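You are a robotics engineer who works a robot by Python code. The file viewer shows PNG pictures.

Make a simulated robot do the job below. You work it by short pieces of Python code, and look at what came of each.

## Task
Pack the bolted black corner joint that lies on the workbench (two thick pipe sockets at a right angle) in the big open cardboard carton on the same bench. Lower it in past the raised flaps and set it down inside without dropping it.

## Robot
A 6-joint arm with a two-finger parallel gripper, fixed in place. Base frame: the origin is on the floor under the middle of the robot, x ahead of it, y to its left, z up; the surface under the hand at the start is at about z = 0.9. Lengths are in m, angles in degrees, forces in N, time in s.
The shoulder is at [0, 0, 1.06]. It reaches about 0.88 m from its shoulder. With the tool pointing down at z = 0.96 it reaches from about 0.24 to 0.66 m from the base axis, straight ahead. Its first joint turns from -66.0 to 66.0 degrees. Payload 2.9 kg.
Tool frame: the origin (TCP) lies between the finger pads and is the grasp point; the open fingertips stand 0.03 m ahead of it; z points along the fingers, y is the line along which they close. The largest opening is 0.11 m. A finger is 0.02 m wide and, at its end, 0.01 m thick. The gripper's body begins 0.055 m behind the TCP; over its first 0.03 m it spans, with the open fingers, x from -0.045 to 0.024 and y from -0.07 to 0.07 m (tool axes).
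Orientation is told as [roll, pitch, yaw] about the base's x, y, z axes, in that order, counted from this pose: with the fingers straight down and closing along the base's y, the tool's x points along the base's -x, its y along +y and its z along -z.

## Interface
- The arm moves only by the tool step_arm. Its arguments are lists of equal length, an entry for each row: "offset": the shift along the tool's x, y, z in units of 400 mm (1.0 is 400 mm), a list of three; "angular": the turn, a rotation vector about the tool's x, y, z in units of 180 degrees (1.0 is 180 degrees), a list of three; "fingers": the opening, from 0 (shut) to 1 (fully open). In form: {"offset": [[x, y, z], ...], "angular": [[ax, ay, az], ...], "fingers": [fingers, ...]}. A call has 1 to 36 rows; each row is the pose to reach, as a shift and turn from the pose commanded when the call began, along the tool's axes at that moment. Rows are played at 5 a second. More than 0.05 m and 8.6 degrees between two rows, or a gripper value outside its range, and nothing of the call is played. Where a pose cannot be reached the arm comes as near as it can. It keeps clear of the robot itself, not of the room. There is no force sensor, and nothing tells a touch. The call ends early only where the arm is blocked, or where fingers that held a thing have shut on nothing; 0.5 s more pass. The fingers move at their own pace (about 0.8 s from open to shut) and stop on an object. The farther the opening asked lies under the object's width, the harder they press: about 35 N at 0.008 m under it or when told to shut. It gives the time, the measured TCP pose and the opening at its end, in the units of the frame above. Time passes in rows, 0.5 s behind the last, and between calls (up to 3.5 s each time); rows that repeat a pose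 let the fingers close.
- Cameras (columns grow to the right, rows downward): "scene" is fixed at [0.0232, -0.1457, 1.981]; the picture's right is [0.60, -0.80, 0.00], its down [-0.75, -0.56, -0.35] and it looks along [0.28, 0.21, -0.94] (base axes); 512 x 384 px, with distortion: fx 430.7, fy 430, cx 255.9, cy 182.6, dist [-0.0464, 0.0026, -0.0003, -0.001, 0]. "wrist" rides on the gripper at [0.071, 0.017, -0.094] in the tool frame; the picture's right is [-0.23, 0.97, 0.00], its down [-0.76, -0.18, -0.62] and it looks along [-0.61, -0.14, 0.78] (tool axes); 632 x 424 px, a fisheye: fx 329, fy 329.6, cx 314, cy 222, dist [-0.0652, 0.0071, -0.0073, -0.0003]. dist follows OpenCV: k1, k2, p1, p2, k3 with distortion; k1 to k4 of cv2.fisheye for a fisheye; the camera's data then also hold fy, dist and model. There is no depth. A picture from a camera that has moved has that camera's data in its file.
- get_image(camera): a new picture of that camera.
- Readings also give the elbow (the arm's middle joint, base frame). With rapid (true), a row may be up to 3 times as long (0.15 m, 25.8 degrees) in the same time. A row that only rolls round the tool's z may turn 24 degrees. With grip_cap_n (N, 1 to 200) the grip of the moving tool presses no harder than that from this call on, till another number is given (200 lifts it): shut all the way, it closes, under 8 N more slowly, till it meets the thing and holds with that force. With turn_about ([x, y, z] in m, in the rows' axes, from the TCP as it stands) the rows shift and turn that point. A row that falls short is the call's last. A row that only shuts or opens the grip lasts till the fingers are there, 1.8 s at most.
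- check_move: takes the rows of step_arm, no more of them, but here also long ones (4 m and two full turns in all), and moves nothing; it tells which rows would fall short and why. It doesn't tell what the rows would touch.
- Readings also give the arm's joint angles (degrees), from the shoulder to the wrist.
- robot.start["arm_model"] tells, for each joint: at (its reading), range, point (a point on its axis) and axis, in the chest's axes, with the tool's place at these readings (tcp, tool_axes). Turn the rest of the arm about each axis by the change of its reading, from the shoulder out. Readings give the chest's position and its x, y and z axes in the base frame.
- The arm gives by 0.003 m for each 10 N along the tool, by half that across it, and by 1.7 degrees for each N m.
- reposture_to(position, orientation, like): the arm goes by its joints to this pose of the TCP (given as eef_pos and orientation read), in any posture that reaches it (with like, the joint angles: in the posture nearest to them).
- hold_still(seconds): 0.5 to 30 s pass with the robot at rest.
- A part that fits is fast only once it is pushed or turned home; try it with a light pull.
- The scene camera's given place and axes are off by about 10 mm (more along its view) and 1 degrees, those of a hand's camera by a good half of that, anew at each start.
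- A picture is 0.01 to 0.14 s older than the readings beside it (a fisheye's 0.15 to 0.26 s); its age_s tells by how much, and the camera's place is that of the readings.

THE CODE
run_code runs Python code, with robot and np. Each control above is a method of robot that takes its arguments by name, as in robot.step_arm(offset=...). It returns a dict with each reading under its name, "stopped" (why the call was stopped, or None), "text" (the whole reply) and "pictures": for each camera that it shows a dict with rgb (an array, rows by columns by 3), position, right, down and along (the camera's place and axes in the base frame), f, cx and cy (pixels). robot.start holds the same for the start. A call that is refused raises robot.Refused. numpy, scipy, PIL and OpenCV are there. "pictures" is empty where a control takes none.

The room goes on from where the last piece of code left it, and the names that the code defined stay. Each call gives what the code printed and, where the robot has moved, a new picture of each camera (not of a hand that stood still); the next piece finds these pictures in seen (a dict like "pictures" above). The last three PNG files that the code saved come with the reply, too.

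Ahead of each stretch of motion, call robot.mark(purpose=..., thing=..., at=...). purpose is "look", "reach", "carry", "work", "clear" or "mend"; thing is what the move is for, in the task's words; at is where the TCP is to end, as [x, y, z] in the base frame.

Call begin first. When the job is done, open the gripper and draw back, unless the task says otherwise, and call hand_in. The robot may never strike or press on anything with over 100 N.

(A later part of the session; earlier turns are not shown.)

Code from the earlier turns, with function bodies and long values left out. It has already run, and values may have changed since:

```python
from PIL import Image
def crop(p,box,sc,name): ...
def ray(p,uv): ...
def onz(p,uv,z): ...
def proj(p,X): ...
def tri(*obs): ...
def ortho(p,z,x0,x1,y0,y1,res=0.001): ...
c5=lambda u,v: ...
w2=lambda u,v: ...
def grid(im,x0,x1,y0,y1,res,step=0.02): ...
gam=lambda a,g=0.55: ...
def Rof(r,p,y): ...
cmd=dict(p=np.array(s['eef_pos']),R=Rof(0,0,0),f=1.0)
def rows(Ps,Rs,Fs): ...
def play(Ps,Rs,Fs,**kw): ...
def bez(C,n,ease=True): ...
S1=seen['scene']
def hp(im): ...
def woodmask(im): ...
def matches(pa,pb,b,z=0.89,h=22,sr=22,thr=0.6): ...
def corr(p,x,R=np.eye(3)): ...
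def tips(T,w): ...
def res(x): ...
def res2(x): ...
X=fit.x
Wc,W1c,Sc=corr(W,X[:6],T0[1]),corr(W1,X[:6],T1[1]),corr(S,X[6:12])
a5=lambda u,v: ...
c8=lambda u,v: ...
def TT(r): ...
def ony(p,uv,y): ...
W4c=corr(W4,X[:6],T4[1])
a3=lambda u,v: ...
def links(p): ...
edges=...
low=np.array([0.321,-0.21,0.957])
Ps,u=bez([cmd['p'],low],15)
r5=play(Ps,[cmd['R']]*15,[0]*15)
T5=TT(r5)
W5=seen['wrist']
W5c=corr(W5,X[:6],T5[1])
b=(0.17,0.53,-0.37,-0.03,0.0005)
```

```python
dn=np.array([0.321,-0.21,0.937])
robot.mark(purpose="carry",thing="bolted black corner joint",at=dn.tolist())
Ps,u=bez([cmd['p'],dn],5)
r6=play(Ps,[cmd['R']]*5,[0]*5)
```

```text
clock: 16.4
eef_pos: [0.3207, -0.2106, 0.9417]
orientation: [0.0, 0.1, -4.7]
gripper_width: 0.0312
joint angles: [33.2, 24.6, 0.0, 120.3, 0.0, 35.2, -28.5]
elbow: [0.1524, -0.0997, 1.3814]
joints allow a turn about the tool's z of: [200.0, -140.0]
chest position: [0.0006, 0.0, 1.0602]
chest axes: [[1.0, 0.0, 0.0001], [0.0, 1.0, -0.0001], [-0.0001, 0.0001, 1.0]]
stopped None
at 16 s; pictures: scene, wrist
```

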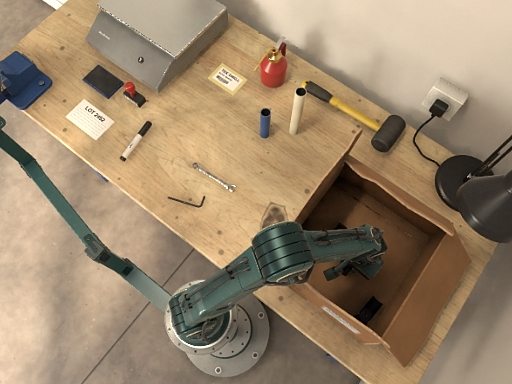

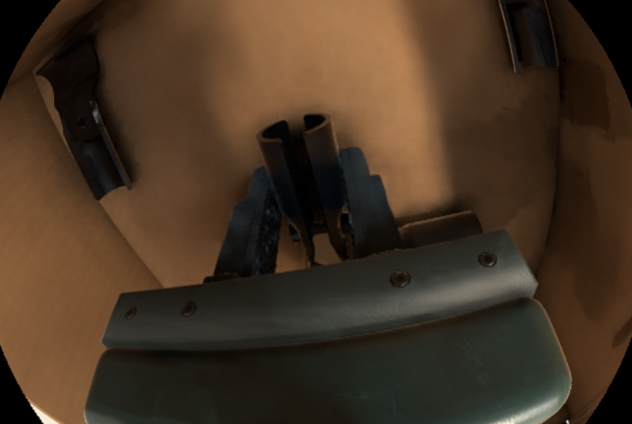

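```python
p=np.array([0.321,-0.21,0.9415])
robot.mark(purpose="clear",thing="bolted black corner joint",at=p.tolist())
r7=play([p,p],[cmd['R']]*2,[0.3,0.6])
```

```text
clock: 17.3
eef_pos: [0.3208, -0.2106, 0.9416]
orientation: [0.0, 0.1, -4.7]
gripper_width: 0.066
joint angles: [33.2, 24.6, 0.0, 120.3, 0.0, 35.1, -28.5]
elbow: [0.1524, -0.0997, 1.3814]
joints allow a turn about the tool's z of: [200.0, -140.0]
chest position: [0.0007, -0.0001, 1.0602]
chest axes: [[1.0, 0.0, 0.0], [0.0, 1.0, 0.0], [0.0, 0.0, 1.0]]
stopped None
at 17 s; pictures: scene, wrist
```

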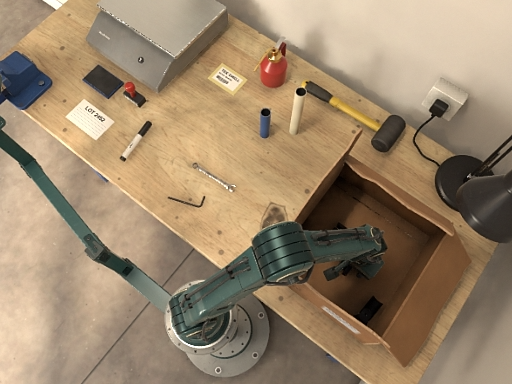

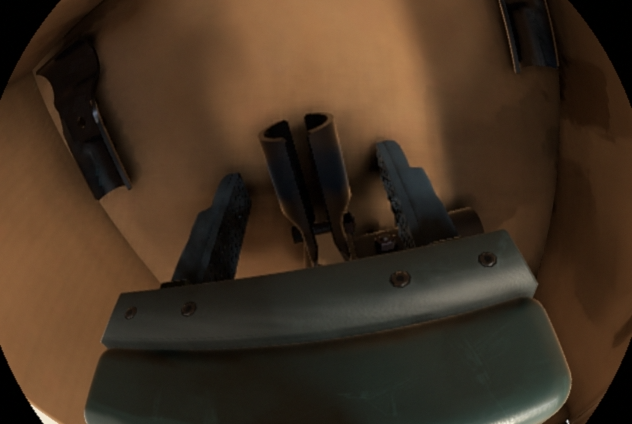

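```python
up=np.array([0.308,-0.205,1.31])
robot.mark(purpose="clear",thing="cardboard carton",at=up.tolist())
Ps,u=bez([cmd['p'],up],15)
r8=play(Ps,[cmd['R']]*15,[0.6+0.4*a for a in u])
S8=robot.get_image(camera='scene')['pictures']['scene']
Image.fromarray(np.hstack([S1['rgb'],S8['rgb']])).resize((2048,768),Image.BICUBIC).save('a.png')
d=np.abs(S8['rgb'].astype(int)-S1['rgb']).max(2)
Image.fromarray(np.clip(d*3,0,255).astype(np.uint8)).resize((1024,768)).save('b.png')
```

```text
clock: 20.7
eef_pos: [0.3077, -0.2046, 1.3104]
orientation: [-0.1, -0.1, -5.1]
gripper_width: 0.108
joint angles: [33.7, 6.1, 0.0, 72.7, 0.0, 101.1, -28.6]
elbow: [0.0546, -0.0371, 1.421]
joints allow a turn about the tool's z of: [200.0, -140.0]
chest position: [0.0007, -0.0001, 1.0602]
chest axes: [[1.0, 0.0, 0.0], [0.0, 1.0, 0.0], [0.0, 0.0, 1.0]]
stopped None
at 21 s; pictures: scene, wrist, b.png
```

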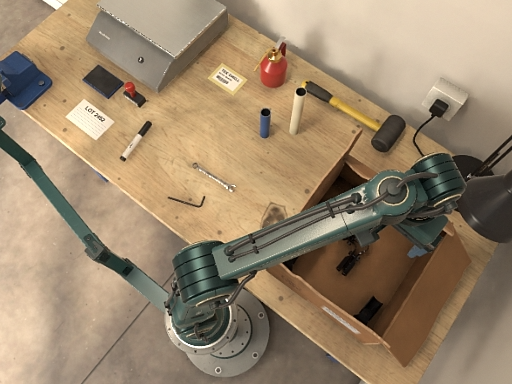

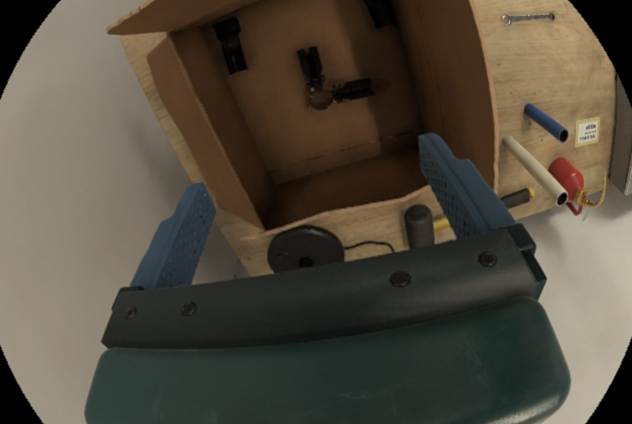

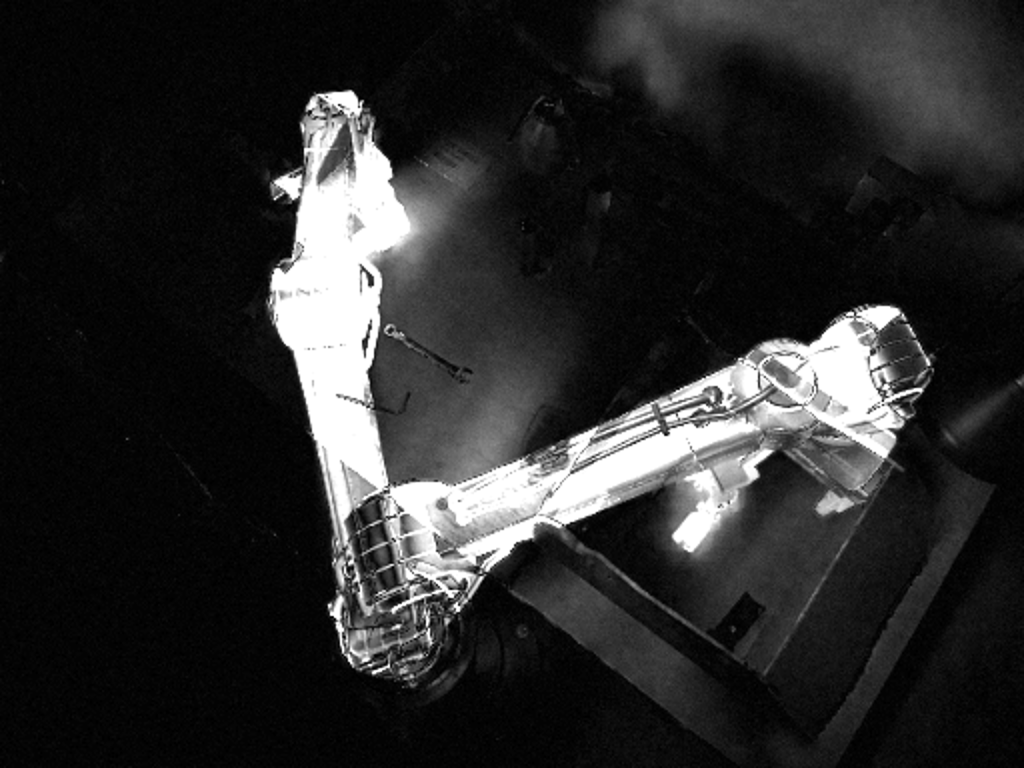

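Request:
hand_in()

```text
Handed in.
```

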